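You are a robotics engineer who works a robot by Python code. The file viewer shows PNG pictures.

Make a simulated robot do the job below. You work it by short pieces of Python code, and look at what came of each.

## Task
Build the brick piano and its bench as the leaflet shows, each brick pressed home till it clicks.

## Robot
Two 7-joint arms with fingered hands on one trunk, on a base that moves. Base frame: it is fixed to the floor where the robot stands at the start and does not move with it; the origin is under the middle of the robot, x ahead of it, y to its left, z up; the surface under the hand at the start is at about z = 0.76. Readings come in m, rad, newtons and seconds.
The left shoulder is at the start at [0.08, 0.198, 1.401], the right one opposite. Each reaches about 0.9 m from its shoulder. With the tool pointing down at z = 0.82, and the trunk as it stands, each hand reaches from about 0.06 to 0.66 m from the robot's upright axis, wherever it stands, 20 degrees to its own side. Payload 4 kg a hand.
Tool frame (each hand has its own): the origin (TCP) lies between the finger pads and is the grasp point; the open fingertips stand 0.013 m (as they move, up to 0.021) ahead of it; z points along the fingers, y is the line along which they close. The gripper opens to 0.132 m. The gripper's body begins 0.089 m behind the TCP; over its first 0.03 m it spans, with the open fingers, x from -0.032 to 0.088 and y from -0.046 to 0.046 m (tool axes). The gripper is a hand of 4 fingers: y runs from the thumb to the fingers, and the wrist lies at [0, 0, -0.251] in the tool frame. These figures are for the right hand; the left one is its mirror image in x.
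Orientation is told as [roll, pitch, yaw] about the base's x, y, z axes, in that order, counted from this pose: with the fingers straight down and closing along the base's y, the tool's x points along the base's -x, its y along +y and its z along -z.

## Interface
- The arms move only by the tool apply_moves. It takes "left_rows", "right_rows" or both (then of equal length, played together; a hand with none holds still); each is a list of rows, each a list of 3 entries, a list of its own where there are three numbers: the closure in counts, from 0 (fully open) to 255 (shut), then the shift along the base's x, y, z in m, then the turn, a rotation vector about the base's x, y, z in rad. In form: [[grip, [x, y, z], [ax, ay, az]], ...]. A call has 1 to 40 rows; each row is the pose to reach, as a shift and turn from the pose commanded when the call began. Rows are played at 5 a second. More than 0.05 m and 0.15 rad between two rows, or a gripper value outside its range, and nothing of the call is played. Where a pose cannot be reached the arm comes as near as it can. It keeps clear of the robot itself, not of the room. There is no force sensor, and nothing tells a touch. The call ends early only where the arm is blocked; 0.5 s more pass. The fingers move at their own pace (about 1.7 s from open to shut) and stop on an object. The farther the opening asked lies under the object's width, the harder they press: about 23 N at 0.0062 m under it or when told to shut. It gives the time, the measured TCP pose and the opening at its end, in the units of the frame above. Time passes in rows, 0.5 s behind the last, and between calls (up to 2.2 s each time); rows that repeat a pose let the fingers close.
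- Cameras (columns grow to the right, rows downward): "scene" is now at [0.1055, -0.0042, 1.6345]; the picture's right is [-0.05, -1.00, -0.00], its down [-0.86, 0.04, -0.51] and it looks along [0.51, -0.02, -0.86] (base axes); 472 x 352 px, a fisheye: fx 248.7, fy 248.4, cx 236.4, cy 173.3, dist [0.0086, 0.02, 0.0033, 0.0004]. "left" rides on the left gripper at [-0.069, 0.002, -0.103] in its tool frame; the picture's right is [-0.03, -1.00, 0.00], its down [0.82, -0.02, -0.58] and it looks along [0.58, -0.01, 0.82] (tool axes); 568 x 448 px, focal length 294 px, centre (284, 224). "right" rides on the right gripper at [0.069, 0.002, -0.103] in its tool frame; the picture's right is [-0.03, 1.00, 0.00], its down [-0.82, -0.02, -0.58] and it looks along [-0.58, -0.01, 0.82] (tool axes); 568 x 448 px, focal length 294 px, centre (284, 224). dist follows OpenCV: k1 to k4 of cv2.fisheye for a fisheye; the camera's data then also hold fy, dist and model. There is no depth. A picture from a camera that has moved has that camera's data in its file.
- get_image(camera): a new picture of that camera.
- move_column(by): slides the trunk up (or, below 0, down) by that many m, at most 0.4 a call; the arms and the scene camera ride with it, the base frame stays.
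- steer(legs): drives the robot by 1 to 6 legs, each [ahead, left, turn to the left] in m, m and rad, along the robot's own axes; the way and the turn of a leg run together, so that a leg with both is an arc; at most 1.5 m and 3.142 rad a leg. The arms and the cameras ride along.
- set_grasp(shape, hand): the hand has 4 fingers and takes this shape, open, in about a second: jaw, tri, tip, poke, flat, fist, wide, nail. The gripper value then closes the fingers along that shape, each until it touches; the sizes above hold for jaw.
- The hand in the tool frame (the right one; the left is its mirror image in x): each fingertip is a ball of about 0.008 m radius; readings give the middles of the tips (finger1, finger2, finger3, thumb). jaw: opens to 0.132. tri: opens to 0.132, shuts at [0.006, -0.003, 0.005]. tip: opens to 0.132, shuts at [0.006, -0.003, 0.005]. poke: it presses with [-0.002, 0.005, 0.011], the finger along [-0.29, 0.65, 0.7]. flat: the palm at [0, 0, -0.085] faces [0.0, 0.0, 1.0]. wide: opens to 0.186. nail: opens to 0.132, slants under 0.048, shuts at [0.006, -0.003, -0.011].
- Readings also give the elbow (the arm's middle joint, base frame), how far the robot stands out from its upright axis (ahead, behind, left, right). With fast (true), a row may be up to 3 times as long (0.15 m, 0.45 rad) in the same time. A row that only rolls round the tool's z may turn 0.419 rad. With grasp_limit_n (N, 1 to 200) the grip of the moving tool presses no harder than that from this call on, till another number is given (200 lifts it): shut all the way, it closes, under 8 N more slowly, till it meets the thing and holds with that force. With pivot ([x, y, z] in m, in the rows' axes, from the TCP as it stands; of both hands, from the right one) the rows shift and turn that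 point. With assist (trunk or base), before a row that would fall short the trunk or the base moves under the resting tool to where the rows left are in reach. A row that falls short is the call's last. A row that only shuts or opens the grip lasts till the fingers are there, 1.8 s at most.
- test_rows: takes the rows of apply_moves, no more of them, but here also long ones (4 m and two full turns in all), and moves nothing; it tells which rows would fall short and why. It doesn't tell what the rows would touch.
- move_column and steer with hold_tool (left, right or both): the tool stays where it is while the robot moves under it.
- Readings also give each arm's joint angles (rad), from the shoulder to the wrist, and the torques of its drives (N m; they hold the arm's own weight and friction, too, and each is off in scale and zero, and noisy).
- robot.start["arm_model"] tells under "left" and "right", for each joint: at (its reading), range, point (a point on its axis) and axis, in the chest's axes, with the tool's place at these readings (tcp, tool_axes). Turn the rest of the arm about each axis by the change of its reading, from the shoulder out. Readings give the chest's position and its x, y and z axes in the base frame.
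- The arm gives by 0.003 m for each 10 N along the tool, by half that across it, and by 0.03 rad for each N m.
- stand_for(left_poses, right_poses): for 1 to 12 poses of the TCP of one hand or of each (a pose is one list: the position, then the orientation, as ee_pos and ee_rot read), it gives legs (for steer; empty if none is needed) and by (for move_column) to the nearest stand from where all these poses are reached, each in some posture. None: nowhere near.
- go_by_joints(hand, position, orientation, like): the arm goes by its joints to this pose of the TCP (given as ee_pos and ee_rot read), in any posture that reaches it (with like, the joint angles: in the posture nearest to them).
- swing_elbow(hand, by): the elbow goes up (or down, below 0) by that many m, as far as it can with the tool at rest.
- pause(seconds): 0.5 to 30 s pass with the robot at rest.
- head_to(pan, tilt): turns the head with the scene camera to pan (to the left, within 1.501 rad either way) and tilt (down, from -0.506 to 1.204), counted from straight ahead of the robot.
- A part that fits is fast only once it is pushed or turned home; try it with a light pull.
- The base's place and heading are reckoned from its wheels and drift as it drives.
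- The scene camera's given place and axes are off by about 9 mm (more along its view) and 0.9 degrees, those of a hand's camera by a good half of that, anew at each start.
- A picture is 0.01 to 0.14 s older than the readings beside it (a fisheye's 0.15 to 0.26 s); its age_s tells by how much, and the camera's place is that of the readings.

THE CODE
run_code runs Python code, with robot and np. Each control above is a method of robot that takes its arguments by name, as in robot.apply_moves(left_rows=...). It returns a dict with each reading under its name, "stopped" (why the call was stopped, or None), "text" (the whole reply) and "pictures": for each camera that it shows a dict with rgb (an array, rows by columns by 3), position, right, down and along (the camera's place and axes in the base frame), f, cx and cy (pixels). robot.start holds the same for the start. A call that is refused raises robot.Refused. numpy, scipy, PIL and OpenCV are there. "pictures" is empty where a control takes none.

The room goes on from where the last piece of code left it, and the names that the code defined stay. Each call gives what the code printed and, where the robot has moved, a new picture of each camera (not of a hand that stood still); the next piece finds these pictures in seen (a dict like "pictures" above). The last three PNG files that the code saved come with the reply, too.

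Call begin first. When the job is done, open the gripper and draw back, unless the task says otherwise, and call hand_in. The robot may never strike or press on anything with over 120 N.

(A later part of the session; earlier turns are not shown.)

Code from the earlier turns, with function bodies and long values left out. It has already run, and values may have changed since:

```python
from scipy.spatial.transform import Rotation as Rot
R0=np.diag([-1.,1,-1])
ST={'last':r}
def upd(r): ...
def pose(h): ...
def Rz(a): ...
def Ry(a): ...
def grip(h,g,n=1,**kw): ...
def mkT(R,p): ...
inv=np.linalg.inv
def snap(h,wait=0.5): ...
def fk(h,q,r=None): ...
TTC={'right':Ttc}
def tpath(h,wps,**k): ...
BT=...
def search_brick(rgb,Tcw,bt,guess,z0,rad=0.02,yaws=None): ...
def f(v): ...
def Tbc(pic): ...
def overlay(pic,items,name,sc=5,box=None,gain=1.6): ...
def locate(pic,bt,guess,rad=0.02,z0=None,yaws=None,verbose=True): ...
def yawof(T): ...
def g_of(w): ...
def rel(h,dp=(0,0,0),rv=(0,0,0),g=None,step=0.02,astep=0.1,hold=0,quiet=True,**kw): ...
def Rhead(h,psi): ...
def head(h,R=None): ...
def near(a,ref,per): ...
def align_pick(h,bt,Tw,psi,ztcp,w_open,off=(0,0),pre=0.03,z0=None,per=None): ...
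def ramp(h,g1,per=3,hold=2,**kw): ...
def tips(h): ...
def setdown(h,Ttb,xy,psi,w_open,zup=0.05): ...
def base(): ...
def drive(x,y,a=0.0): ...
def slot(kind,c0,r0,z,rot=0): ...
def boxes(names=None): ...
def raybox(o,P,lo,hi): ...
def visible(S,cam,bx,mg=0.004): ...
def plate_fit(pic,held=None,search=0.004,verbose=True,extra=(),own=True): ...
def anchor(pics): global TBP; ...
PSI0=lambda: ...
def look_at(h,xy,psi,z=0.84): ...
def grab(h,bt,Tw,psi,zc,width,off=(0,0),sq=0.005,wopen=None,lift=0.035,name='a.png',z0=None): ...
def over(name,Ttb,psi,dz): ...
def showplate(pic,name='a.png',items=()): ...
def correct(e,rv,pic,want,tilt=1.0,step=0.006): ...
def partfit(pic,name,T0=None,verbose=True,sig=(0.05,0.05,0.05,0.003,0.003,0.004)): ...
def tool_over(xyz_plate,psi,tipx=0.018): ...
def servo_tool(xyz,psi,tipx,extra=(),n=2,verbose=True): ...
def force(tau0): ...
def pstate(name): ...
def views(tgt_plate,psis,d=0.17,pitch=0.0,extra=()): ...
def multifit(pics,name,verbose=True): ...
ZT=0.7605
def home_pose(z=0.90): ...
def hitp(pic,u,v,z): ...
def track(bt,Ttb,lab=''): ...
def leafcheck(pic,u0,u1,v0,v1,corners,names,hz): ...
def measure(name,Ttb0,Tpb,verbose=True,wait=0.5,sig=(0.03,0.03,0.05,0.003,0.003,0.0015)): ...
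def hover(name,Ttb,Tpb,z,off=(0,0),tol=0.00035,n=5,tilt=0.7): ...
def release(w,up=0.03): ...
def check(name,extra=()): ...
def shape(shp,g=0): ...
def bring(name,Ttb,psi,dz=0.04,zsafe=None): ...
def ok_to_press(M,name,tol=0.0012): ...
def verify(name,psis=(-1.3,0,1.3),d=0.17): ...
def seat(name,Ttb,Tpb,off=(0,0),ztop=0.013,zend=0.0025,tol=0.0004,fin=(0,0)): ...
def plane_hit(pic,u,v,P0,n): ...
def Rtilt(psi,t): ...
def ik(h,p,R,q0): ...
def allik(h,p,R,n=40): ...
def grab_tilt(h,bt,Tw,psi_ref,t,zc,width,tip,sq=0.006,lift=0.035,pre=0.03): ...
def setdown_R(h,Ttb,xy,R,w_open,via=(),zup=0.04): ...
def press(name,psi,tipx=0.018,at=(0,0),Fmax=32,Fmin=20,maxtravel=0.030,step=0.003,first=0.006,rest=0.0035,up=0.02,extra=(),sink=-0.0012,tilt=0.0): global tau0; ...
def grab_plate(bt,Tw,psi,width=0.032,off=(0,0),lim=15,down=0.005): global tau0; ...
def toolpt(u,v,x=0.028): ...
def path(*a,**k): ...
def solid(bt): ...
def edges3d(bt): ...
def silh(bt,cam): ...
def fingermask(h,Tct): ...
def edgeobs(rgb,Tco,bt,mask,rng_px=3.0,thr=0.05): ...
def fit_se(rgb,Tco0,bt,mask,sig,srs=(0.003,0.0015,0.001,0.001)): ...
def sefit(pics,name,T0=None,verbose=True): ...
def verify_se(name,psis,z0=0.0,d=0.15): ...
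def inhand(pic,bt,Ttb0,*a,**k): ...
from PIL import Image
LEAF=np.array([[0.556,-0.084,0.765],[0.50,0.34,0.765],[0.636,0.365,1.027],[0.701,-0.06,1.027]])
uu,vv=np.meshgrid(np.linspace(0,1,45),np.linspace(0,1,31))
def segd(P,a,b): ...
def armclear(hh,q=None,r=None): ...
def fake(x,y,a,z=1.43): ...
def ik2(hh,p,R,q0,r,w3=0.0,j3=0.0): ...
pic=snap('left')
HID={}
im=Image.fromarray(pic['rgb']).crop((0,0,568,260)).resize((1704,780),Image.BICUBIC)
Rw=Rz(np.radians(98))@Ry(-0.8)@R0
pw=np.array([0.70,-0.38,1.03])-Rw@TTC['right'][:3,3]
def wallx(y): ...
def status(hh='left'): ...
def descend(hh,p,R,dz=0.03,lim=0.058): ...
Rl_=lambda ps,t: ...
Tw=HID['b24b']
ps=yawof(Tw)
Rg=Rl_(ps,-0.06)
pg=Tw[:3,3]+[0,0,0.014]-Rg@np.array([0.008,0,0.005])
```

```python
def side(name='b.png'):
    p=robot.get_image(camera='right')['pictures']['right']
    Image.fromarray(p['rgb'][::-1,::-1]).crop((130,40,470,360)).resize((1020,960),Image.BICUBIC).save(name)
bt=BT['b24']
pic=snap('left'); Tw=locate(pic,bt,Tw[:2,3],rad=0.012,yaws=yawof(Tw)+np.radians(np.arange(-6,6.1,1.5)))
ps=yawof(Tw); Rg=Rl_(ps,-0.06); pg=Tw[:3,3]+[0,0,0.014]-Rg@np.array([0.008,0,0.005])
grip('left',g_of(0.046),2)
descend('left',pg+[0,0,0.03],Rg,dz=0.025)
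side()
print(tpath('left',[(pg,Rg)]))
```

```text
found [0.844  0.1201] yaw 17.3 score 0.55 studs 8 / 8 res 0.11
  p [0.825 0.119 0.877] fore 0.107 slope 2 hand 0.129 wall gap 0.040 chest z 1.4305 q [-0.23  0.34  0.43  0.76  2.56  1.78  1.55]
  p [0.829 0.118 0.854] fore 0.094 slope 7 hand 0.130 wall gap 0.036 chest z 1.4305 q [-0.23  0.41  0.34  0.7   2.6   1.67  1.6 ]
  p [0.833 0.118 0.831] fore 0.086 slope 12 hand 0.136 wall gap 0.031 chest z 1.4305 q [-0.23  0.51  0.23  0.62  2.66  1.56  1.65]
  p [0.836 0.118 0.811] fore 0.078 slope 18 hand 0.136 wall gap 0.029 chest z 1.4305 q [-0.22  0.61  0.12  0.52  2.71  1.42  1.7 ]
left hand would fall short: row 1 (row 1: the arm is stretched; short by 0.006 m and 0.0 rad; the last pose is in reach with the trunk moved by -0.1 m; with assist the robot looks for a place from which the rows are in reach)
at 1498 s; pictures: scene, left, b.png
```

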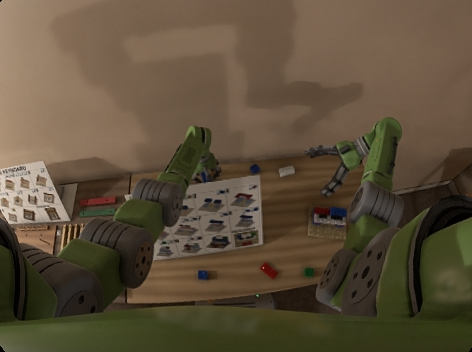

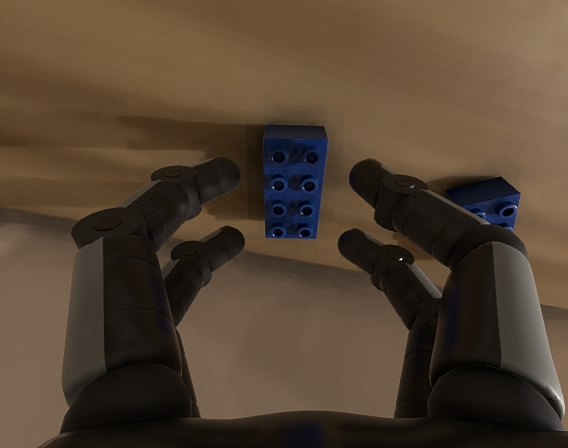

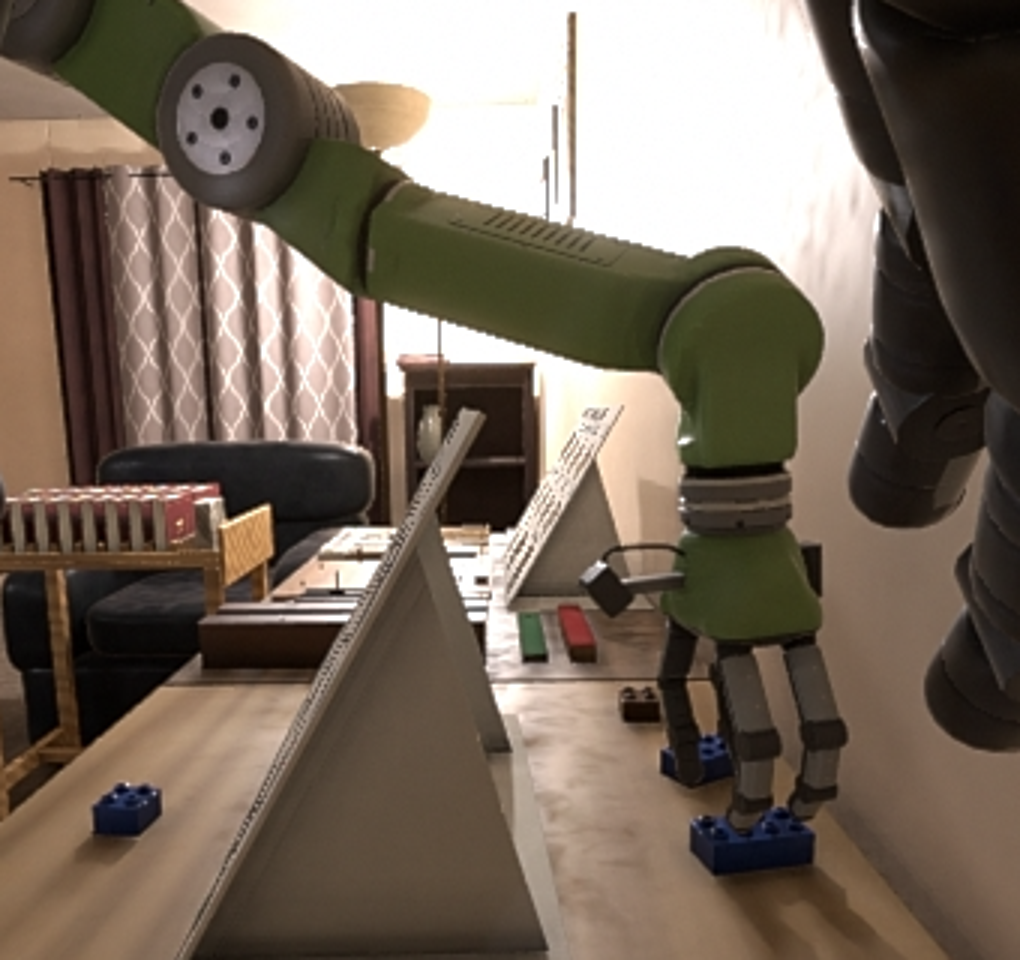

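```python
pic=snap('left'); Tw=locate(pic,bt,Tw[:2,3],rad=0.005,yaws=yawof(Tw)+np.radians(np.arange(-6,6.1,1.5)))
def gp(Tw,t=-0.06,tx=0.008,zc=0.014,psi=None):
    Rg=Rl_(yawof(Tw) if psi is None else near(yawof(Tw),psi,np.pi/2),t); return Tw[:3,3]+[0,0,zc]-Rg@np.array([tx,0,0.005]),Rg
pg,Rg=gp(Tw); print(pg-pose('left')[0])
upd(robot.move_column(by=-0.015)); status()
print(tpath('left',[(pg,Rg)]))
path('left',[(pg,Rg)],quiet=True,step=0.006); status()
pic=snap('left'); Tw=locate(pic,bt,Tw[:2,3],rad=0.005,yaws=yawof(Tw)+np.radians(np.arange(-6,6.1,1.5)))
pg,Rg=gp(Tw); print(pg-pose('left')[0]); Tl=inv(pic['Tbt'])@Tw; print(Tl[:3,3]*1000, tips('left'))
side()
```

```text
found [0.843  0.1199] yaw 17.4 score 0.5 studs 8 / 8 res 0.11
[-1.52401409e-03 -9.31357105e-05 -3.15887094e-02]
  p [0.838 0.117 0.795] fore 0.063 slope 18 hand 0.134 wall gap 0.029 chest z 1.4153 q [-0.23  0.61  0.12  0.53  2.71  1.42  1.7 ]
every row is in reach
  p [0.837 0.118 0.781] fore 0.060 slope 23 hand 0.133 wall gap 0.030 chest z 1.4153 q [-0.23  0.7   0.02  0.45  2.73  1.31  1.74]
  found [0.8453 0.1196] yaw 17.3 score 0.48 studs 8 / 8 res 0.15
[ 0.0002673  -0.00065411 -0.00178871]
[ 7.11748141  0.76537444 20.76058962] [[-17.9, 32.0, 4.8], [18.1, 30.8, 4.5], [18.3, -30.7, 5.5], [-19.4, -31.3, 5.9]]
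at 1502 s; pictures: scene, right, left, b.png
```

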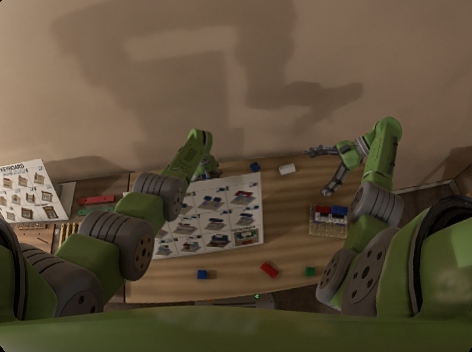

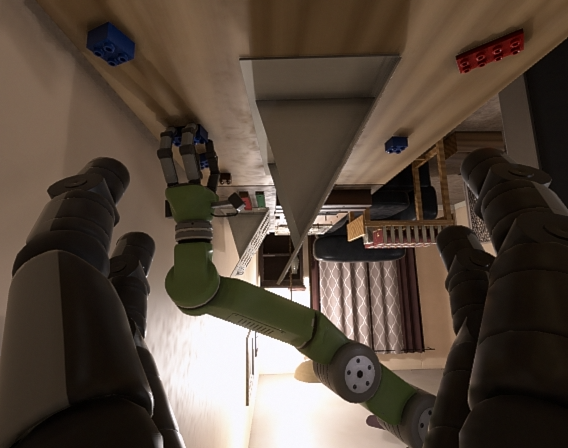

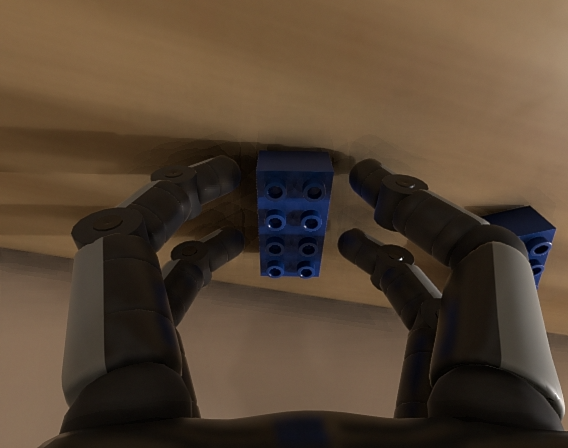

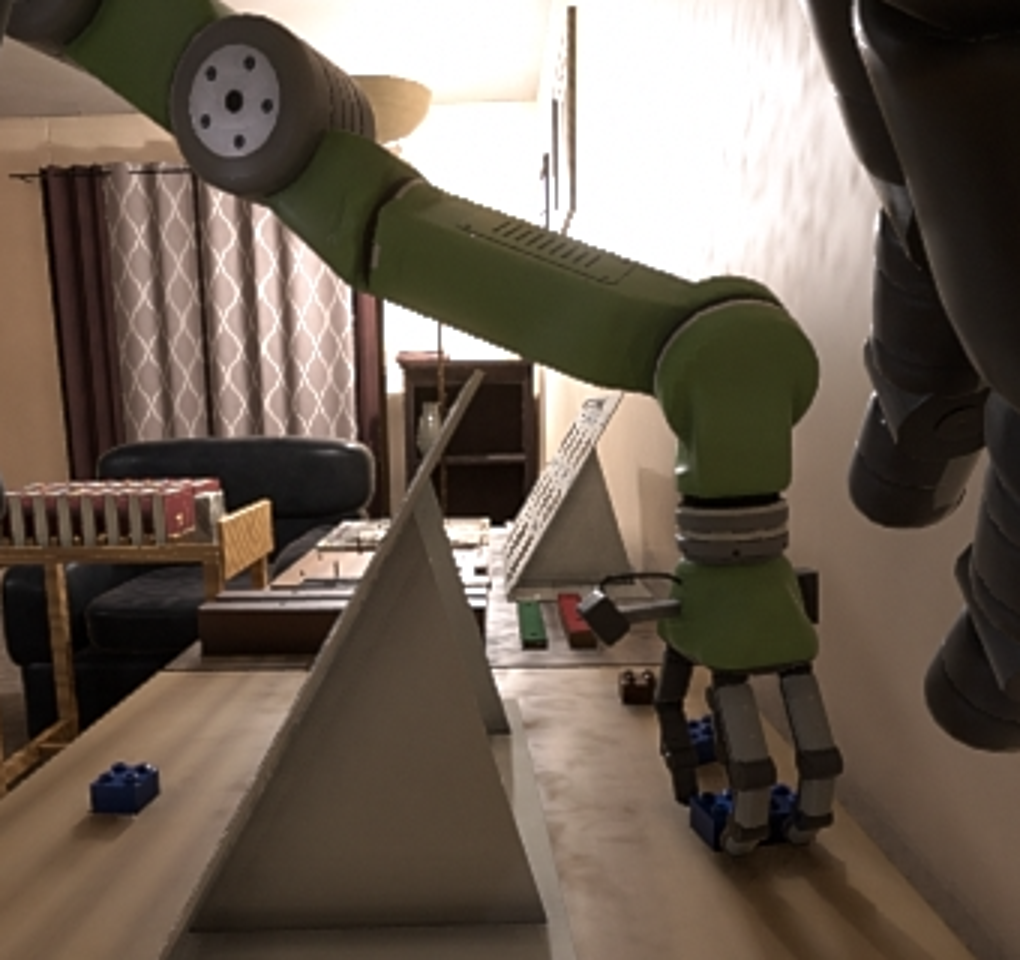

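```python
rel('left',pg-pose('left')[0]+[0,0,-0.0005],step=0.003); status()
pic=snap('left'); Tw=locate(pic,bt,Tw[:2,3],rad=0.003,yaws=yawof(Tw)+np.radians(np.arange(-3,3.1,1.5)))
Tl=inhand(pic,bt,inv(pic['Tbt'])@Tw)
ramp('left',g_of(0.032-0.006),per=3)
Tl=inhand(snap('left'),bt,Tl)
rel('left',[0,0,0.015],step=0.005); status()
pic=snap('left'); Tl=inhand(pic,bt,Tl); print(tips('left'))
upd(robot.move_column(by=0.014)); status()
pic=snap('left'); Tl=inhand(pic,bt,Tl)
overlay(pic,[(inv(TTC['left'])@Tl,bt)],'a.png',5)
```

```text
p [0.837 0.116 0.777] fore 0.062 slope 25 hand 0.133 wall gap 0.029 chest z 1.4153 q [-0.23  0.75 -0.02  0.41  2.74  1.28  1.76]
  found [0.8435 0.1191] yaw 17.3 score 0.49 studs 8 / 8 res 0.3
  in hand: pos mm [ 6.5 -0.5 18.1] change mrad/mm [-1.1  4.5 -0.2  0.5  0.  -0.8] studs 8 res 0.14
  in hand: pos mm [ 6.8  0.3 17.2] change mrad/mm [ 6.9  0.4  6.5  0.2 -0.7  0.9] studs 8 res 0.17
  p [0.836 0.117 0.792] fore 0.062 slope 18 hand 0.132 wall gap 0.033 chest z 1.4153 q [-0.23  0.61  0.11  0.52  2.7   1.41  1.71]
  in hand: pos mm [ 6.6  0.3 17.1] change mrad/mm [-0.8  0.2 -2.1 -0.2  0.   0.1] studs 8 res 0.15
[[-18.0, 21.2, 5.4], [18.3, 20.9, 4.4], [17.7, -20.9, 4.8], [-19.0, -21.1, 3.5]]
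  p [0.835 0.117 0.807] fore 0.074 slope 18 hand 0.134 wall gap 0.032 chest z 1.4269 q [-0.23  0.61  0.12  0.53  2.7   1.43  1.7 ]
  in hand: pos mm [ 6.6  0.3 17.2] change mrad/mm [-2.3  2.4 -0.2 -0.  -0.  -0.1] studs 8 res 0.15
at 1510 s; pictures: scene, right, left, a.png
```

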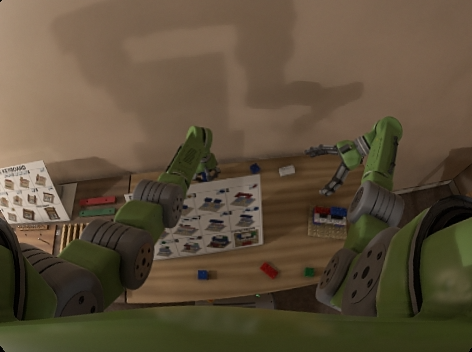

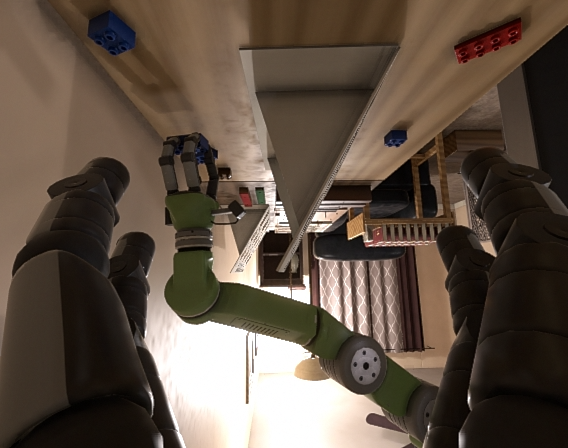

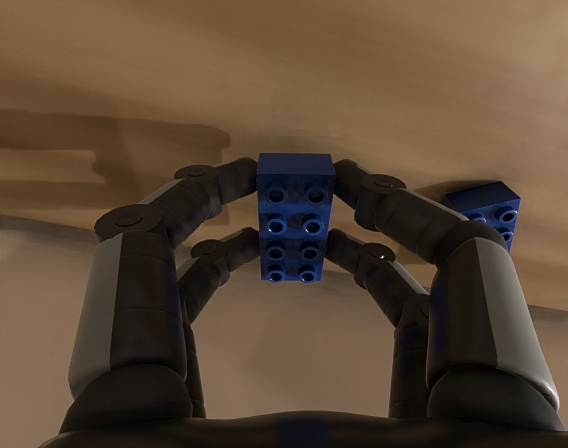

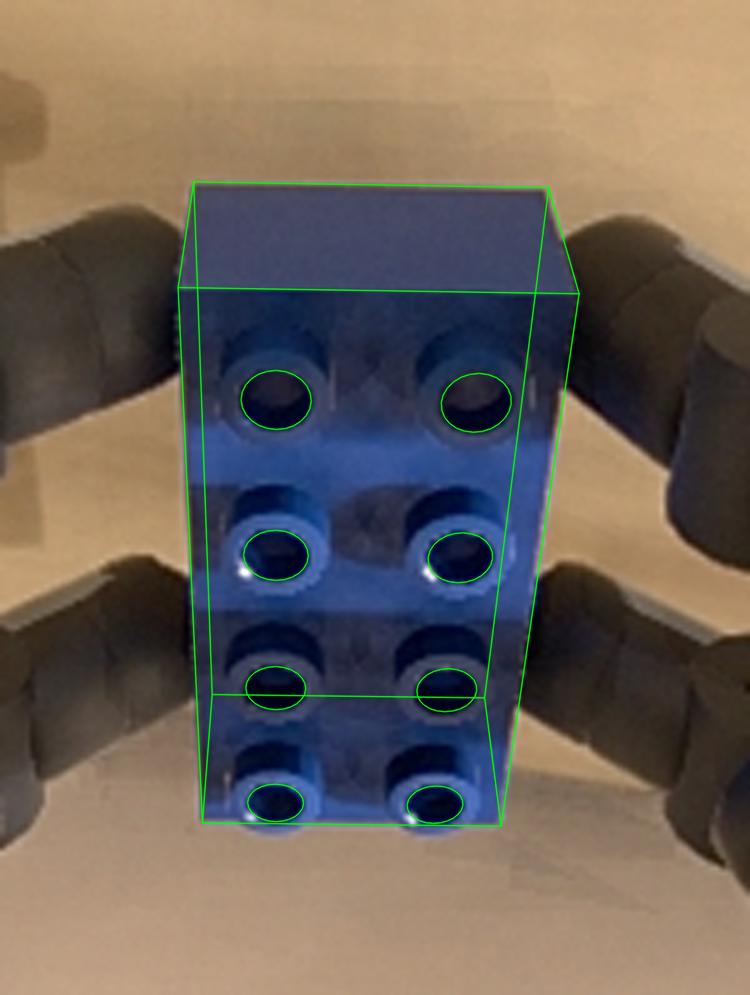

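```python
path('left',[([0.822,0.12,0.90],Rg),([0.79,0.13,1.095],Rg)],quiet=True,step=0.02); status()
Tl=inhand(snap('left'),bt,Tl)
drive(0.03,0.03); status()
pic=snap('left'); Tl=inhand(pic,bt,Tl)
def stage_pose(Tl,xy,ya):
    Tws=mkT(Rz(ya),[xy[0],xy[1],ZT]); T=Tws@inv(Tl); return T[:3,3],T[:3,:3]
ya=near(yawof(pic['Tbt']@Tl),0,2*np.pi); print(np.degrees(ya))
ps_,Rs_=stage_pose(Tl,(0.46,0.015),0.0)
print(ps_,tpath('left',[([0.52,0.08,0.97],Rs_),(ps_+[0,0,0.06],Rs_),(ps_,Rs_)]))
```

```text
p [0.791 0.129 1.093] fore 0.239 slope -26 hand 0.123 wall gap 0.072 chest z 1.4322 q [-0.22  0.04  1.2   0.79  2.05  2.6   1.02]
  in hand: pos mm [ 6.6  0.3 17.2] change mrad/mm [-0.6  0.9 -1.1  0.  -0.   0. ] studs 8 res 0.15
base [0.0235, 0.0311, -0.001] None
  p [0.577 0.127 1.094] fore 0.338 slope -26 hand 0.124 wall gap 0.290 chest z 1.4323 q [-0.22  0.04  1.21  0.79  2.05  2.6   1.02]
  in hand: pos mm [ 6.7  0.3 17.3] change mrad/mm [-0.6 -1.6 -2.   0.1  0.  -0.1] studs 8 res 0.14
17.764538476276844
[0.45216742 0.01526101 0.777273  ] every row is in reach
at 1517 s; pictures: scene, right, left
```

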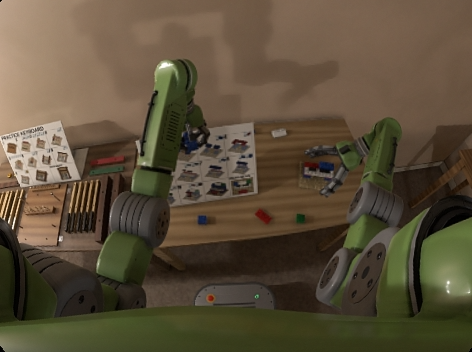

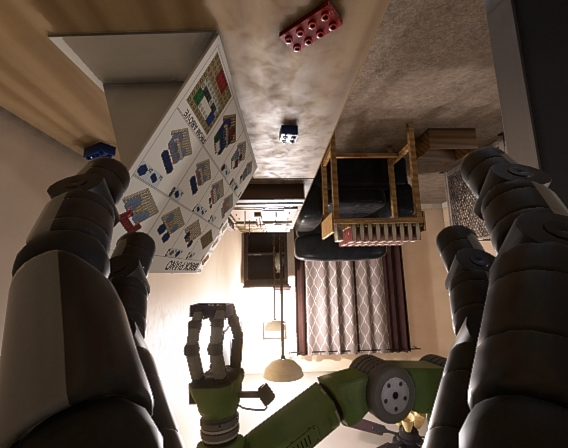

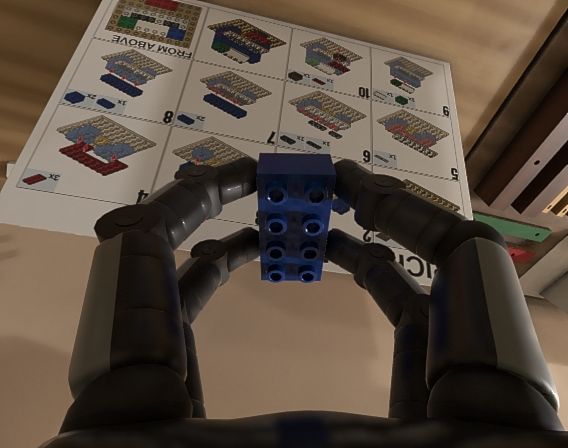

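```python
def stage(Tl,bt,xy,ya,w_open):
    ps_,Rs_=stage_pose(Tl,xy,ya); p0=pose('left')[0]
    path('left',[([0.51,(p0[1]+xy[1])/2,0.97],Rs_),(ps_+[0,0,0.03],Rs_)],quiet=True,step=0.025)
    pic=snap('left'); Tl=inhand(pic,bt,Tl); ps_,Rs_=stage_pose(Tl,xy,ya); p0,Ra=pose('left')
    rel('left',ps_-p0+[0,0,0.003],Rot.from_matrix(Rs_@Ra.T).as_rotvec(),step=0.008); upd(robot.pause(seconds=0.5))
    rel('left',[0,0,ps_[2]-pose('left')[0][2]-0.0005],step=0.002)
    pic=snap('left'); T2=inhand(pic,bt,Tl); print('  over table',round(((pic['Tbt']@T2)[2,3]-ZT)*1000,1))
    ramp('left',g_of(w_open),per=4); rel('left',[0,0,0.05],step=0.012)
    pic=snap('left'); return locate(pic,bt,xy,rad=0.008)
STG={}
STG['b24b']=stage(Tl,bt,(0.46,0.015),0.0,0.046)
```

```text
in hand: pos mm [ 6.8  0.3 17.6] change mrad/mm [ 8.8 -2.9 -0.8  0.1 -0.  -0.3] studs 8 res 0.17
  in hand: pos mm [ 6.9  0.3 17.6] change mrad/mm [ 0.9 -0.6 -0.4  0.   0.  -0.1] studs 8 res 0.16
  over table 0.9
  found [0.4601 0.0173] yaw -0.3 score 0.55 studs 8 / 8 res 0.07
at 1530 s; pictures: scene, left
```

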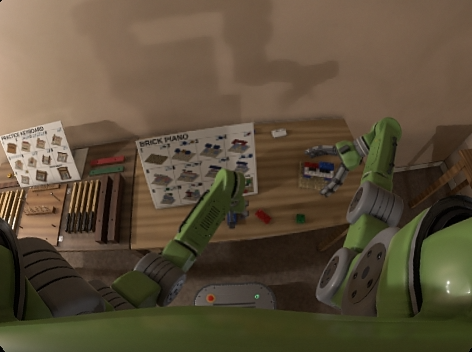

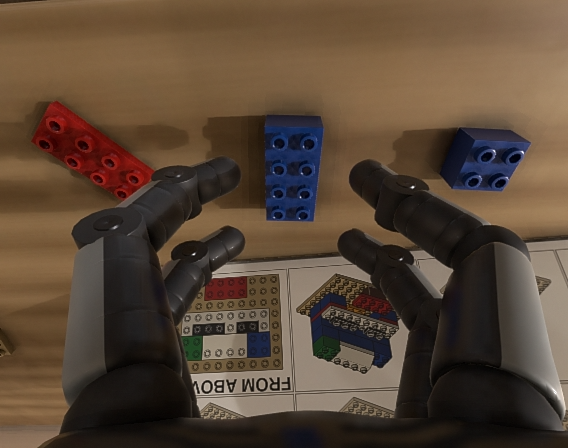

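```python
def go_behind(Tw,bt,t,tx,zc,wopen,psi=None,L=0.644,by=0.03):
    pg,Rg=gp(Tw,t,tx,zc,psi); bx=base()[0,3]; p0=pose('left')[0]
    path('left',[([p0[0],p0[1],max(p0[2],0.86)],pose('left')[1]),([bx+0.49,(p0[1]+pg[1])/2,0.97],Rg),([bx+0.555,pg[1],1.092],Rg)],g=g_of(wopen),quiet=True,step=0.03); status()
    wr=pg-Rg[:,2]*0.251; D=np.sqrt(L**2-(1.43-wr[2])**2); sx=wr[0]-np.sqrt(D**2-(wr[1]-by-0.198)**2)-0.081
    print('stand',sx); drive(sx,by); status()
    pic=snap('left'); Tw=locate(pic,bt,Tw[:2,3],rad=0.015,yaws=yawof(Tw)+np.radians(np.arange(-6,6.1,1.5))); pg,Rg=gp(Tw,t,tx,zc,psi)
    descend('left',np.array([pg[0]-0.012,pg[1],0.90]),Rg,dz=0.05)
    pic=snap('left'); Tw=locate(pic,bt,Tw[:2,3],rad=0.012,yaws=yawof(Tw)+np.radians(np.arange(-6,6.1,1.5))); pg,Rg=gp(Tw,t,tx,zc,psi)
    descend('left',pg+[0,0,0.03],Rg,dz=0.03); side()
    print(tpath('left',[(pg,Rg)]))
    return Tw
Tw=go_behind(HID['b24c'],bt,-0.1,0.008,0.0135,0.044)
```

```text
p [0.578 0.238 1.093] fore 0.331 slope -27 hand 0.111 wall gap 0.266 chest z 1.4332 q [-0.   -0.04  1.22  0.87  2.01  2.6   1.12]
stand 0.22511377812990002
base [0.2256, 0.0296, 0.009] None
  p [0.778 0.24  1.093] fore 0.239 slope -28 hand 0.129 wall gap 0.064 chest z 1.4329 q [-0.01 -0.04  1.22  0.87  2.01  2.6   1.12]
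  found [0.8378 0.2426] yaw 36.3 score 0.48 studs 8 / 8 res 0.06
  p [0.786 0.239 1.049] fore 0.209 slope -24 hand 0.121 wall gap 0.055 chest z 1.4323 q [-0.01  0.02  1.02  0.95  2.13  2.45  1.24]
  p [0.798 0.238 0.995] fore 0.175 slope -17 hand 0.127 wall gap 0.044 chest z 1.4324 q [-0.01  0.09  0.81  0.98  2.27  2.25  1.38]
  p [0.809 0.238 0.946] fore 0.146 slope -11 hand 0.135 wall gap 0.033 chest z 1.4323 q [-0.    0.17  0.65  0.94  2.39  2.06  1.5 ]
  p [0.819 0.239 0.901] fore 0.118 slope -3 hand 0.140 wall gap 0.023 chest z 1.4323 q [-0.    0.26  0.49  0.88  2.49  1.87  1.62]
  found [0.8381 0.2411] yaw 36.5 score 0.54 studs 8 / 8 res 0.11
  p [0.821 0.237 0.877] fore 0.103 slope 1 hand 0.138 wall gap 0.020 chest z 1.4326 q [-0.01  0.3   0.42  0.83  2.53  1.77  1.68]
  p [0.824 0.239 0.856] fore 0.092 slope 5 hand 0.140 wall gap 0.016 chest z 1.4326 q [-0.01  0.36  0.34  0.77  2.57  1.67  1.71]
  p [0.831 0.237 0.831] fore 0.081 slope 11 hand 0.143 wall gap 0.011 chest z 1.4326 q [-0.01  0.46  0.24  0.68  2.63  1.54  1.78]
  p [0.832 0.234 0.809] fore 0.070 slope 16 hand 0.140 wall gap 0.010 chest z 1.4326 q [-0.02  0.53  0.15  0.61  2.67  1.43  1.84]
every row is in reach
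at 1545 s; pictures: scene, right, left, b.png
```

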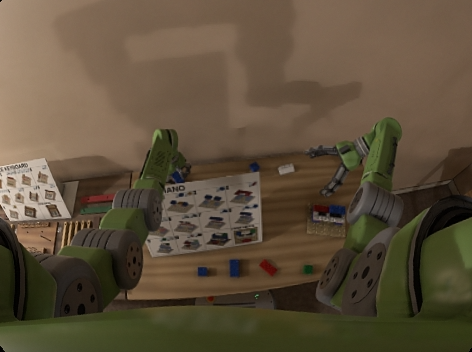

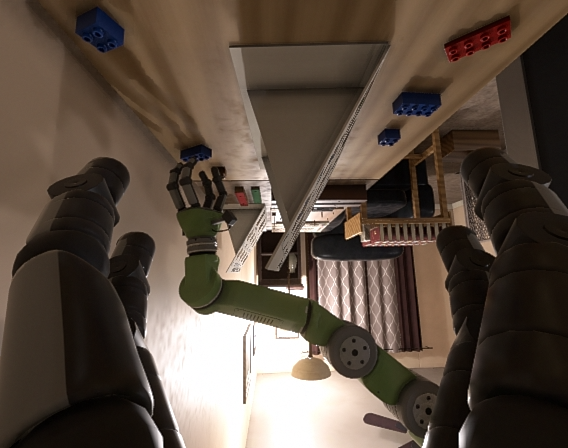

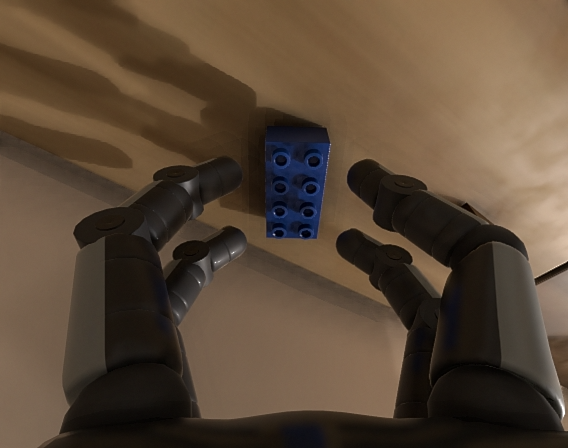

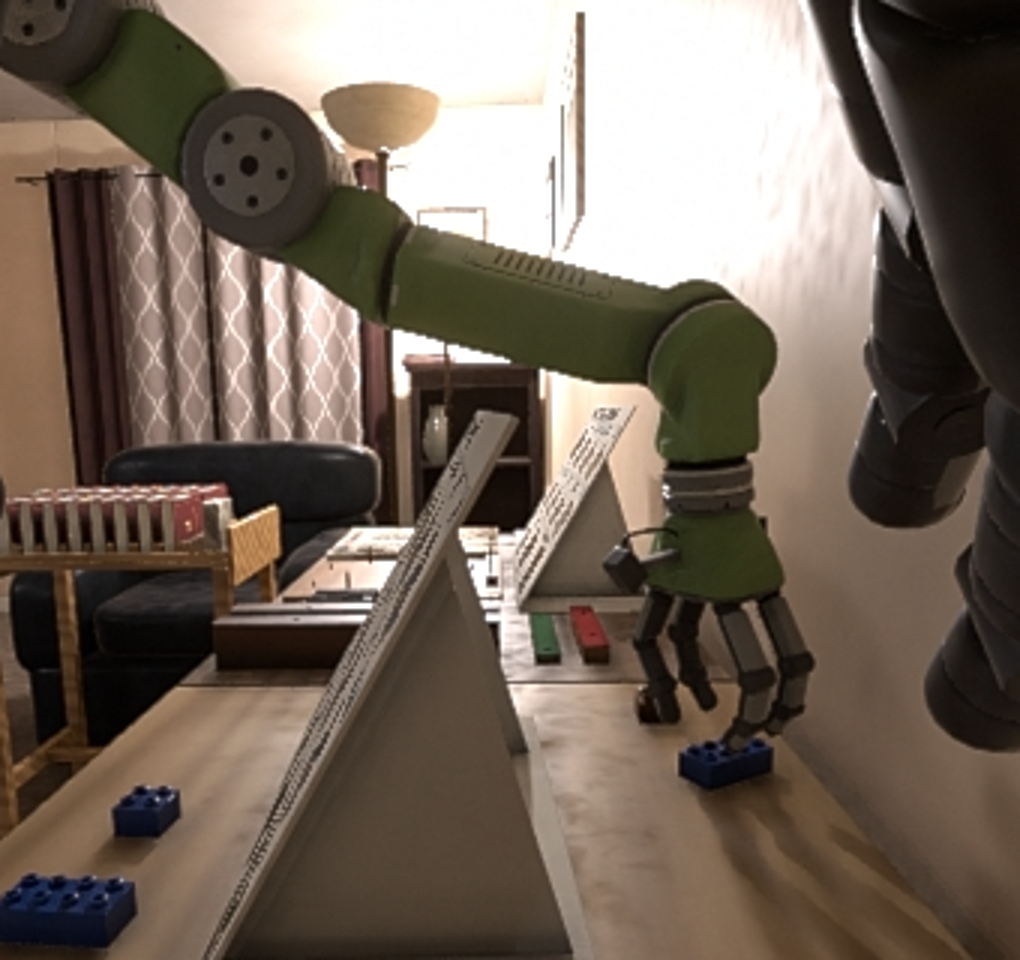

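```python
def take_behind(Tw,bt,t,tx,zc,width,psi=None,sq=0.006):
    pic=snap('left'); Tw=locate(pic,bt,Tw[:2,3],rad=0.005,yaws=yawof(Tw)+np.radians(np.arange(-6,6.1,1.5))); pg,Rg=gp(Tw,t,tx,zc,psi)
    descend('left',pg,Rg,dz=0.016,lim=0.05)
    pic=snap('left'); Tw=locate(pic,bt,Tw[:2,3],rad=0.004,yaws=yawof(Tw)+np.radians(np.arange(-3,3.1,1.5))); pg,Rg=gp(Tw,t,tx,zc,psi)
    d_=pg-pose('left')[0]; print('  left over',(d_*1000).round(1))
    if np.abs(d_).max()>0.0012:
        rel('left',d_,step=0.003); status()
        pic=snap('left'); Tw=locate(pic,bt,Tw[:2,3],rad=0.004,yaws=yawof(Tw)+np.radians(np.arange(-3,3.1,1.5)))
    side(); Tl=inhand(pic,bt,inv(pic['Tbt'])@Tw)
    ramp('left',g_of(width-sq),per=3); Tl=inhand(snap('left'),bt,Tl)
    rel('left',[0,0,0.015],step=0.005); status()
    pic=snap('left'); Tl=inhand(pic,bt,Tl); print(tips('left'))
    overlay(pic,[(inv(TTC['left'])@Tl,bt)],'a.png',5)
    return Tl,pg,Rg
Tl,pg,Rg=take_behind(Tw,bt,-0.1,0.008,0.0135,0.032)
```

```text
found [0.8384 0.2405] yaw 36.5 score 0.52 studs 8 / 8 res 0.21
  p [0.831 0.235 0.794] fore 0.065 slope 21 hand 0.138 wall gap 0.012 chest z 1.4323 q [-0.01  0.61  0.07  0.54  2.7   1.32  1.87]
  p [0.832 0.235 0.777] fore 0.077 slope 32 hand 0.140 wall gap 0.010 chest z 1.4334 q [-0.01  0.86 -0.13  0.29  2.77  1.09  1.96]
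  found [0.8376 0.2404] yaw 36.6 score 0.51 studs 8 / 8 res 0.3
  left over [-1.  -0.1  1.5]
  p [0.832 0.235 0.778] fore 0.071 slope 29 hand 0.139 wall gap 0.011 chest z 1.4331 q [-0.01  0.78 -0.08  0.36  2.75  1.16  1.94]
  found [0.8389 0.2409] yaw 36.7 score 0.51 studs 8 / 8 res 0.19
  in hand: pos mm [ 7.1 -0.5 19. ] change mrad/mm [ 2.4  5.9  0.3  0.1  0.1 -0.3] studs 8 res 0.09
  in hand: pos mm [ 7.4  0.3 18.1] change mrad/mm [-1.  -3.8  5.5  0.2 -0.8  0.8] studs 8 res 0.05
  p [0.831 0.235 0.794] fore 0.062 slope 19 hand 0.139 wall gap 0.014 chest z 1.429 q [-0.01  0.61  0.04  0.58  2.69  1.37  1.85]
  in hand: pos mm [ 7.2  0.3 18. ] change mrad/mm [-1.4  0.7  1.4 -0.2  0.   0.2] studs 8 res 0.08
[[-17.6, 22.0, 5.3], [18.2, 21.4, 5.3], [17.9, -22.4, 4.9], [-18.6, -21.3, 5.3]]
at 1555 s; pictures: scene, left, b.png, a.png
```

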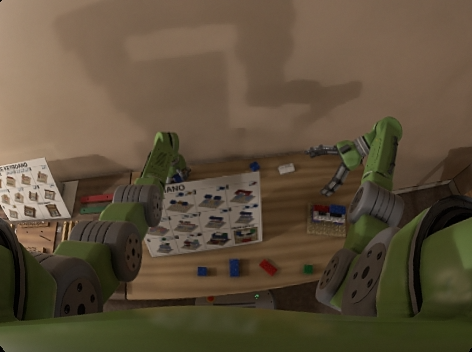

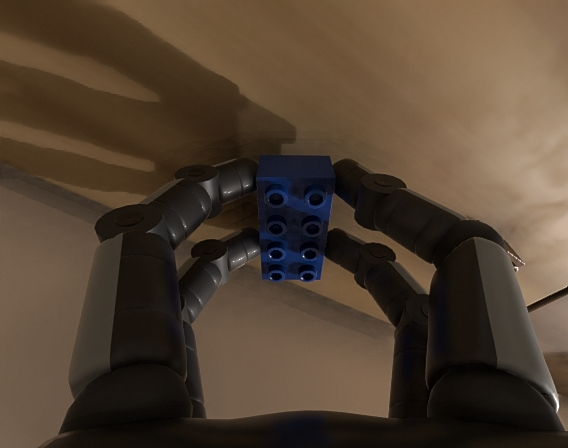

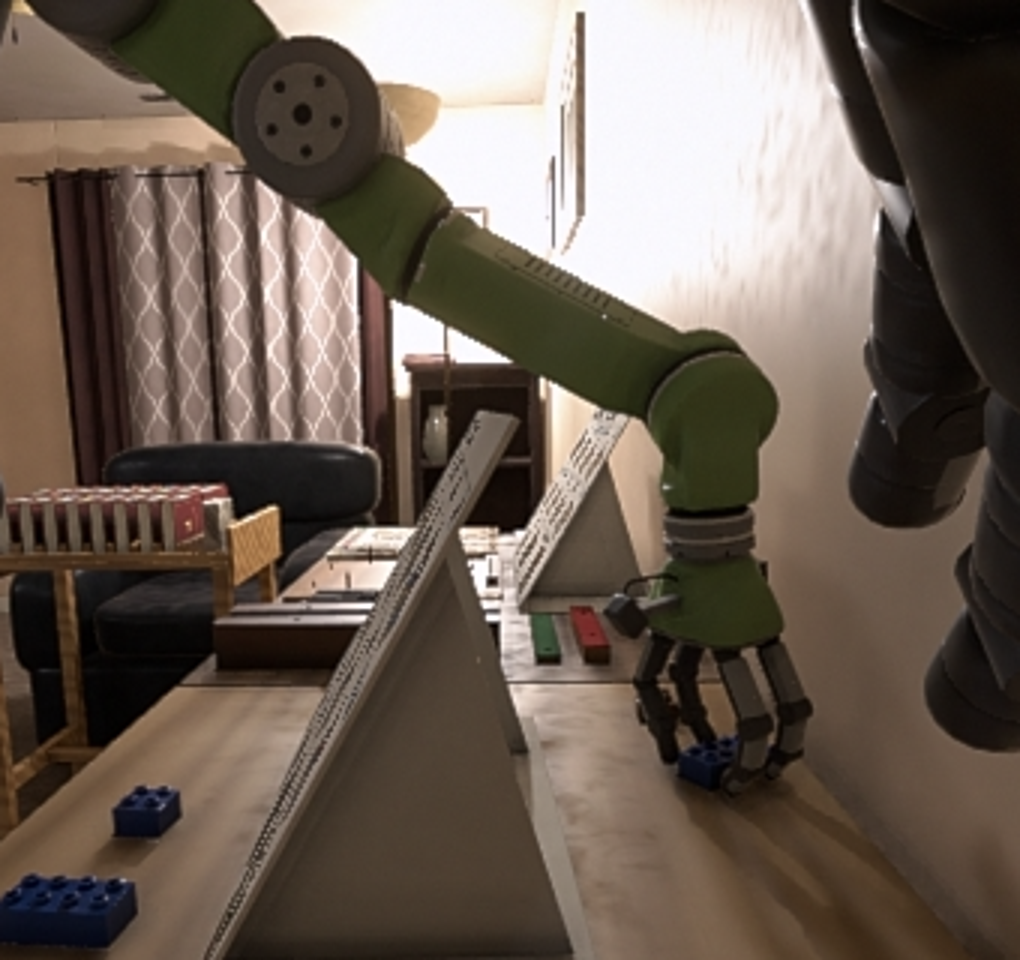

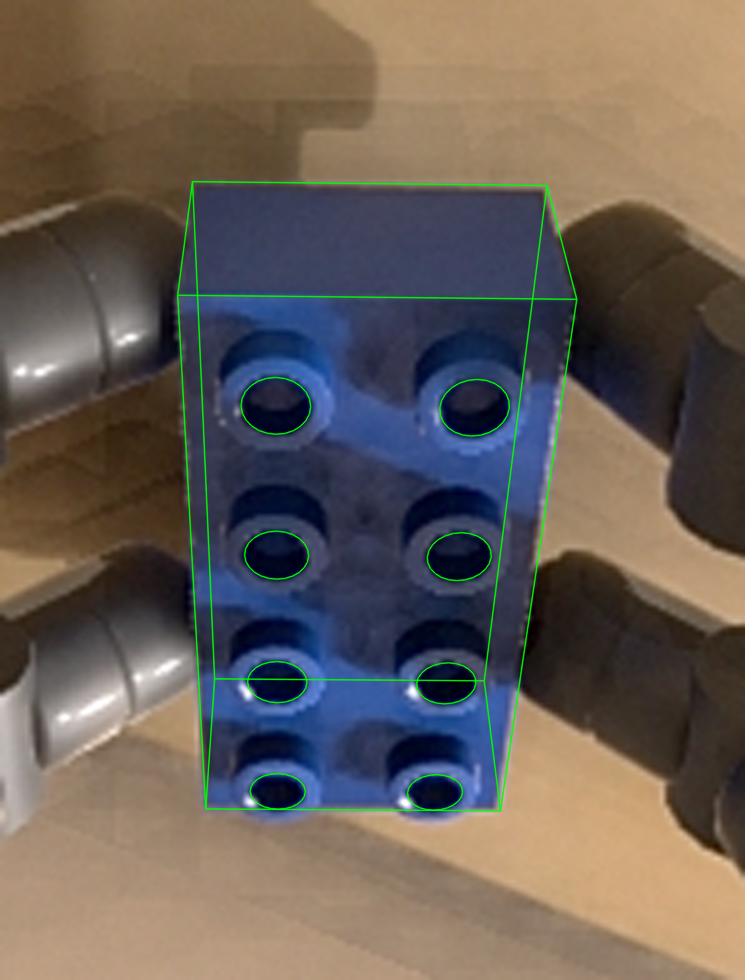

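```python
def come_out(Tl,bt,pg,Rg):
    bx=base()[0,3]
    path('left',[([pg[0]-0.012,pg[1],0.90],Rg),([bx+0.555,pg[1],1.095],Rg)],quiet=True,step=0.02); status()
    Tl=inhand(snap('left'),bt,Tl)
    if pose('left')[0][2]<1.085: raise RuntimeError('low')
    drive(0.02,0.03); status()
    return inhand(snap('left'),bt,Tl)
Tl=come_out(Tl,bt,pg,Rg)
STG['b24c']=stage(Tl,bt,(0.435,0.245),0.0,0.046)
```

```text
p [0.781 0.234 1.098] fore 0.235 slope -30 hand 0.131 wall gap 0.064 chest z 1.4336 q [-0.01  0.    1.14  0.94  1.95  2.68  1.06]
  in hand: pos mm [ 7.3  0.2 18. ] change mrad/mm [ 1.4  0.1 -1.6  0.1  0.1 -0.1] studs 8 res 0.1
base [0.024, 0.0342, -0.007] None
  p [0.582 0.23  1.098] fore 0.332 slope -30 hand 0.112 wall gap 0.266 chest z 1.4329 q [-0.01  0.    1.14  0.94  1.95  2.68  1.06]
  in hand: pos mm [ 7.4  0.2 18.1] change mrad/mm [ 1.6  0.3  1.4  0.1  0.  -0.1] studs 8 res 0.08
  in hand: pos mm [ 7.6  0.2 18.4] change mrad/mm [-1.5 -2.7 -2.1  0.3 -0.1 -0.3] studs 8 res 0.13
  in hand: pos mm [ 7.5  0.2 18.1] change mrad/mm [ 5.2  6.6  1.3 -0.2  0.   0.2] studs 8 res 0.15
  over table -0.2
  found [0.4348 0.2439] yaw -0.1 score 0.53 studs 8 / 8 res 0.31
at 1574 s; pictures: scene, right, left
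```

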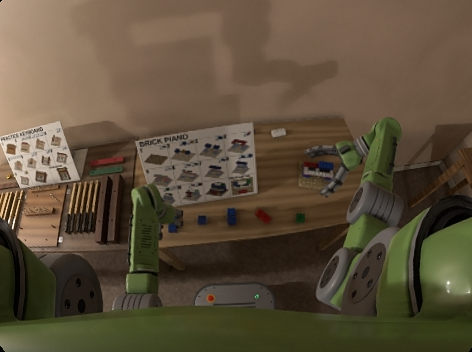

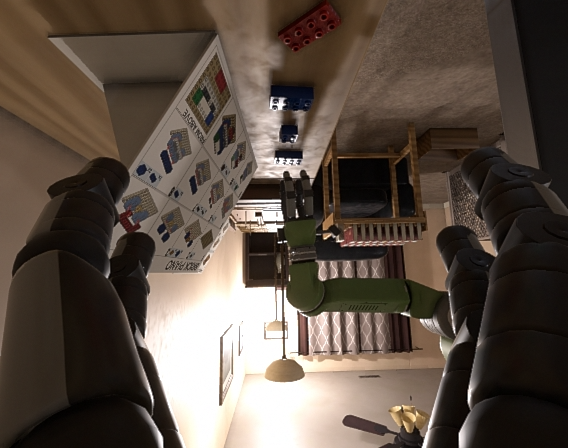

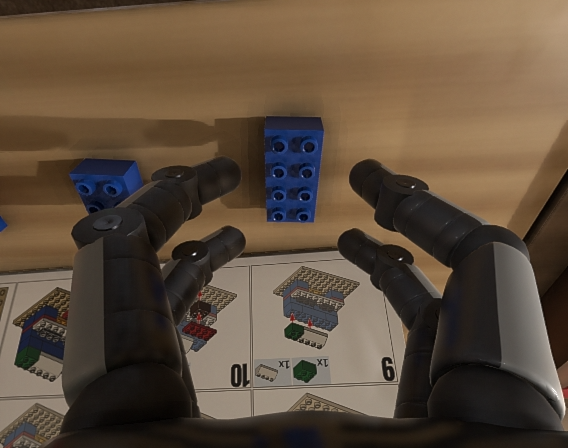

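```python
bt=BT['brown']
Tw=go_behind(HID['brown'],bt,-0.06,-0.018,0.0135,0.044,psi=0.05)
```

```text
p [0.578 0.36  1.093] fore 0.322 slope -26 hand 0.096 wall gap 0.274 chest z 1.4326 q [0.29 0.07 1.16 0.8  2.11 2.58 0.3 ]
stand 0.22965560114118516
base [0.2299, 0.0289, -0.001] None
  p [0.78  0.359 1.093] fore 0.233 slope -26 hand 0.147 wall gap 0.067 chest z 1.4325 q [0.29 0.07 1.16 0.8  2.11 2.58 0.3 ]
  found [0.7984 0.3525] yaw 3.1 score 0.54 studs 4 / 4 res 0.08
  p [0.787 0.357 1.049] fore 0.206 slope -22 hand 0.137 wall gap 0.060 chest z 1.4329 q [0.28 0.09 0.98 0.88 2.22 2.44 0.42]
  p [0.79  0.356 0.994] fore 0.175 slope -16 hand 0.138 wall gap 0.053 chest z 1.4329 q [0.28 0.13 0.8  0.92 2.35 2.25 0.55]
  p [0.8   0.356 0.949] fore 0.148 slope -10 hand 0.143 wall gap 0.043 chest z 1.4329 q [0.27 0.2  0.65 0.9  2.45 2.08 0.65]
  p [0.802 0.353 0.897] fore 0.118 slope -2 hand 0.143 wall gap 0.039 chest z 1.4329 q [0.26 0.26 0.51 0.85 2.55 1.88 0.76]
  found [0.7977 0.3518] yaw 2.8 score 0.64 studs 4 / 4 res 0.12
  p [0.807 0.354 0.871] fore 0.102 slope 3 hand 0.145 wall gap 0.036 chest z 1.4329 q [0.26 0.32 0.41 0.79 2.61 1.76 0.81]
  p [0.812 0.354 0.84 ] fore 0.086 slope 9 hand 0.148 wall gap 0.031 chest z 1.4329 q [0.26 0.42 0.29 0.7  2.67 1.61 0.88]
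  p [0.816 0.352 0.81 ] fore 0.076 slope 16 hand 0.151 wall gap 0.028 chest z 1.4326 q [0.26 0.53 0.17 0.59 2.74 1.46 0.94]
every row is in reach
at 1590 s; pictures: scene, right, left, b.png
```

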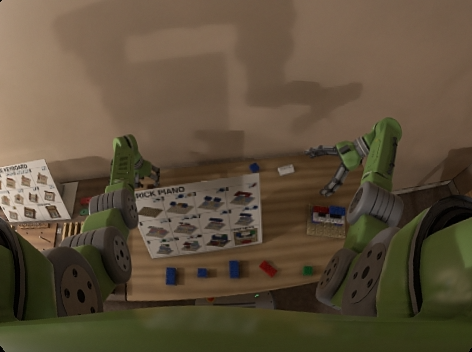

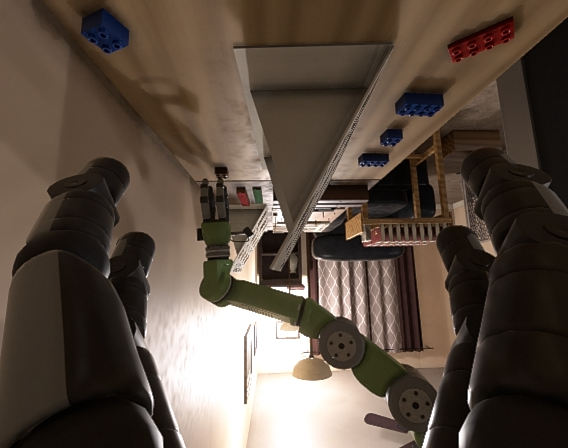

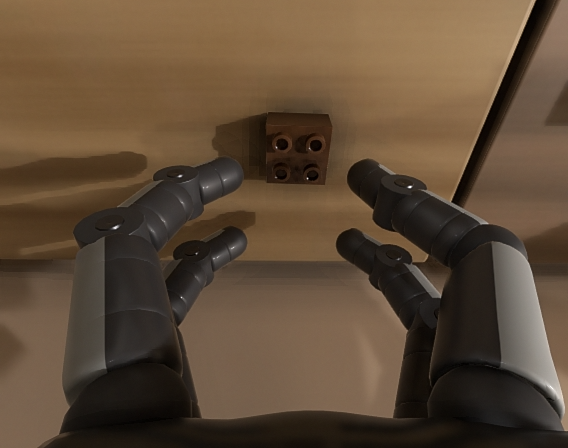

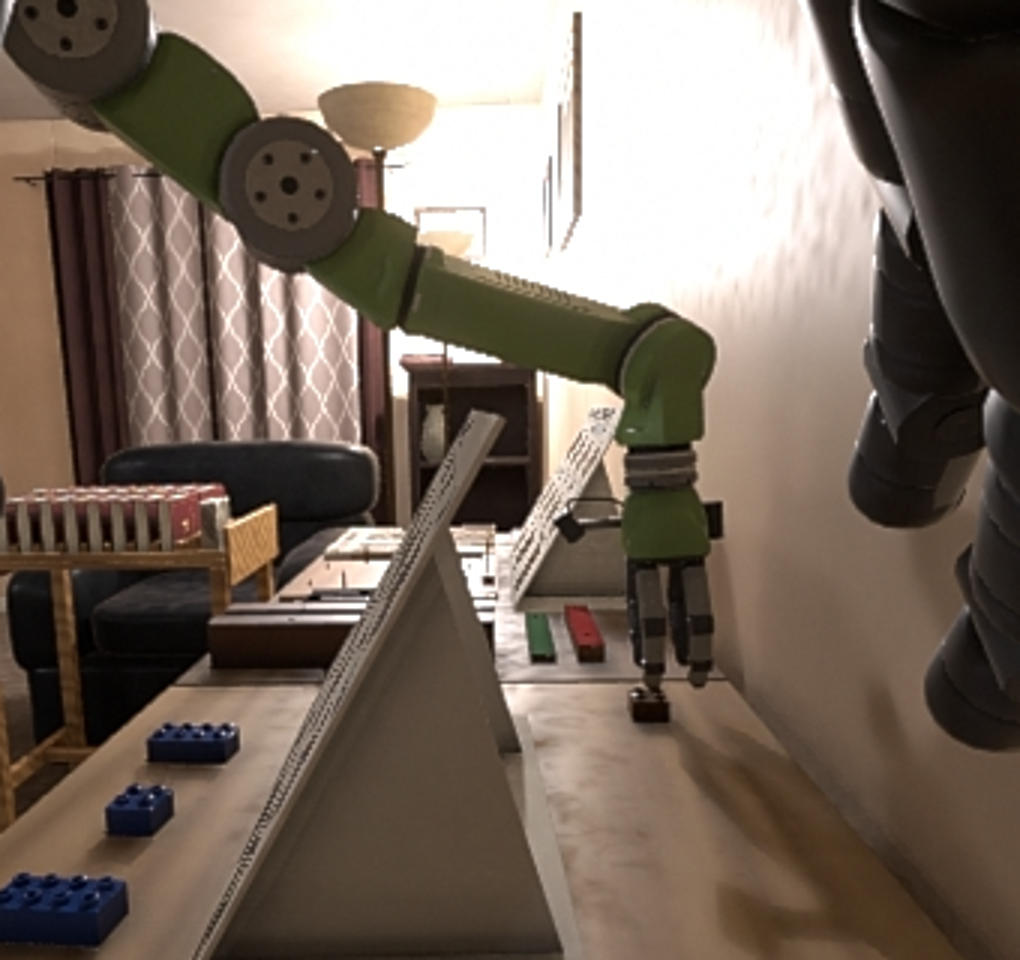

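```python
Tl,pg,Rg=take_behind(Tw,bt,-0.06,-0.018,0.0140,0.032,psi=0.05)
for k in range(2):
    upd(robot.pause(seconds=2)); Tl=inhand(snap('left'),bt,Tl)
```

```text
found [0.8001 0.3526] yaw 2.7 score 0.57 studs 4 / 4 res 0.07
  p [0.817 0.352 0.796] fore 0.073 slope 21 hand 0.151 wall gap 0.027 chest z 1.4326 q [0.26 0.63 0.07 0.5  2.78 1.35 0.98]
  p [0.818 0.353 0.78 ] fore 0.081 slope 30 hand 0.152 wall gap 0.026 chest z 1.4326 q [ 0.26  0.84 -0.14  0.34  2.84  1.15  1.04]
  found [0.7998 0.3521] yaw 2.3 score 0.54 studs 4 / 4 res 0.07
  left over [-0.6 -0.1  1.2]
  in hand: pos mm [-19.2   0.1  17.9] change mrad/mm [-5.  -4.3 -1.3  0.1 -0.1 -0. ] studs 4 res 0.05
  in hand: pos mm [-19.1   0.9  17.9] change mrad/mm [-4.5 -0.8 -0.3  0.1 -0.8 -0. ] studs 4 res 0.02
  p [0.819 0.353 0.795] fore 0.077 slope 23 hand 0.152 wall gap 0.025 chest z 1.4326 q [0.26 0.64 0.11 0.42 2.79 1.31 0.98]
  in hand: pos mm [-19.1   1.2  18.2] change mrad/mm [ 3.5 -0.7 -1.7  0.1 -0.3 -0.3] studs 4 res 0.04
[[-17.7, 23.1, 4.8], [18.0, 18.2, 4.6], [17.9, -18.9, 5.2], [-19.2, -21.8, 5.0]]
  in hand: pos mm [-19.2   1.2  18.5] change mrad/mm [-8.2  3.2  1.8 -0.1 -0.  -0.3] studs 4 res 0.02
  in hand: pos mm [-19.2   1.3  18.5] change mrad/mm [-2.1  0.5 -0.5  0.  -0.  -0. ] studs 4 res 0.01
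at 1604 s; pictures: scene, left, b.png, a.png
```

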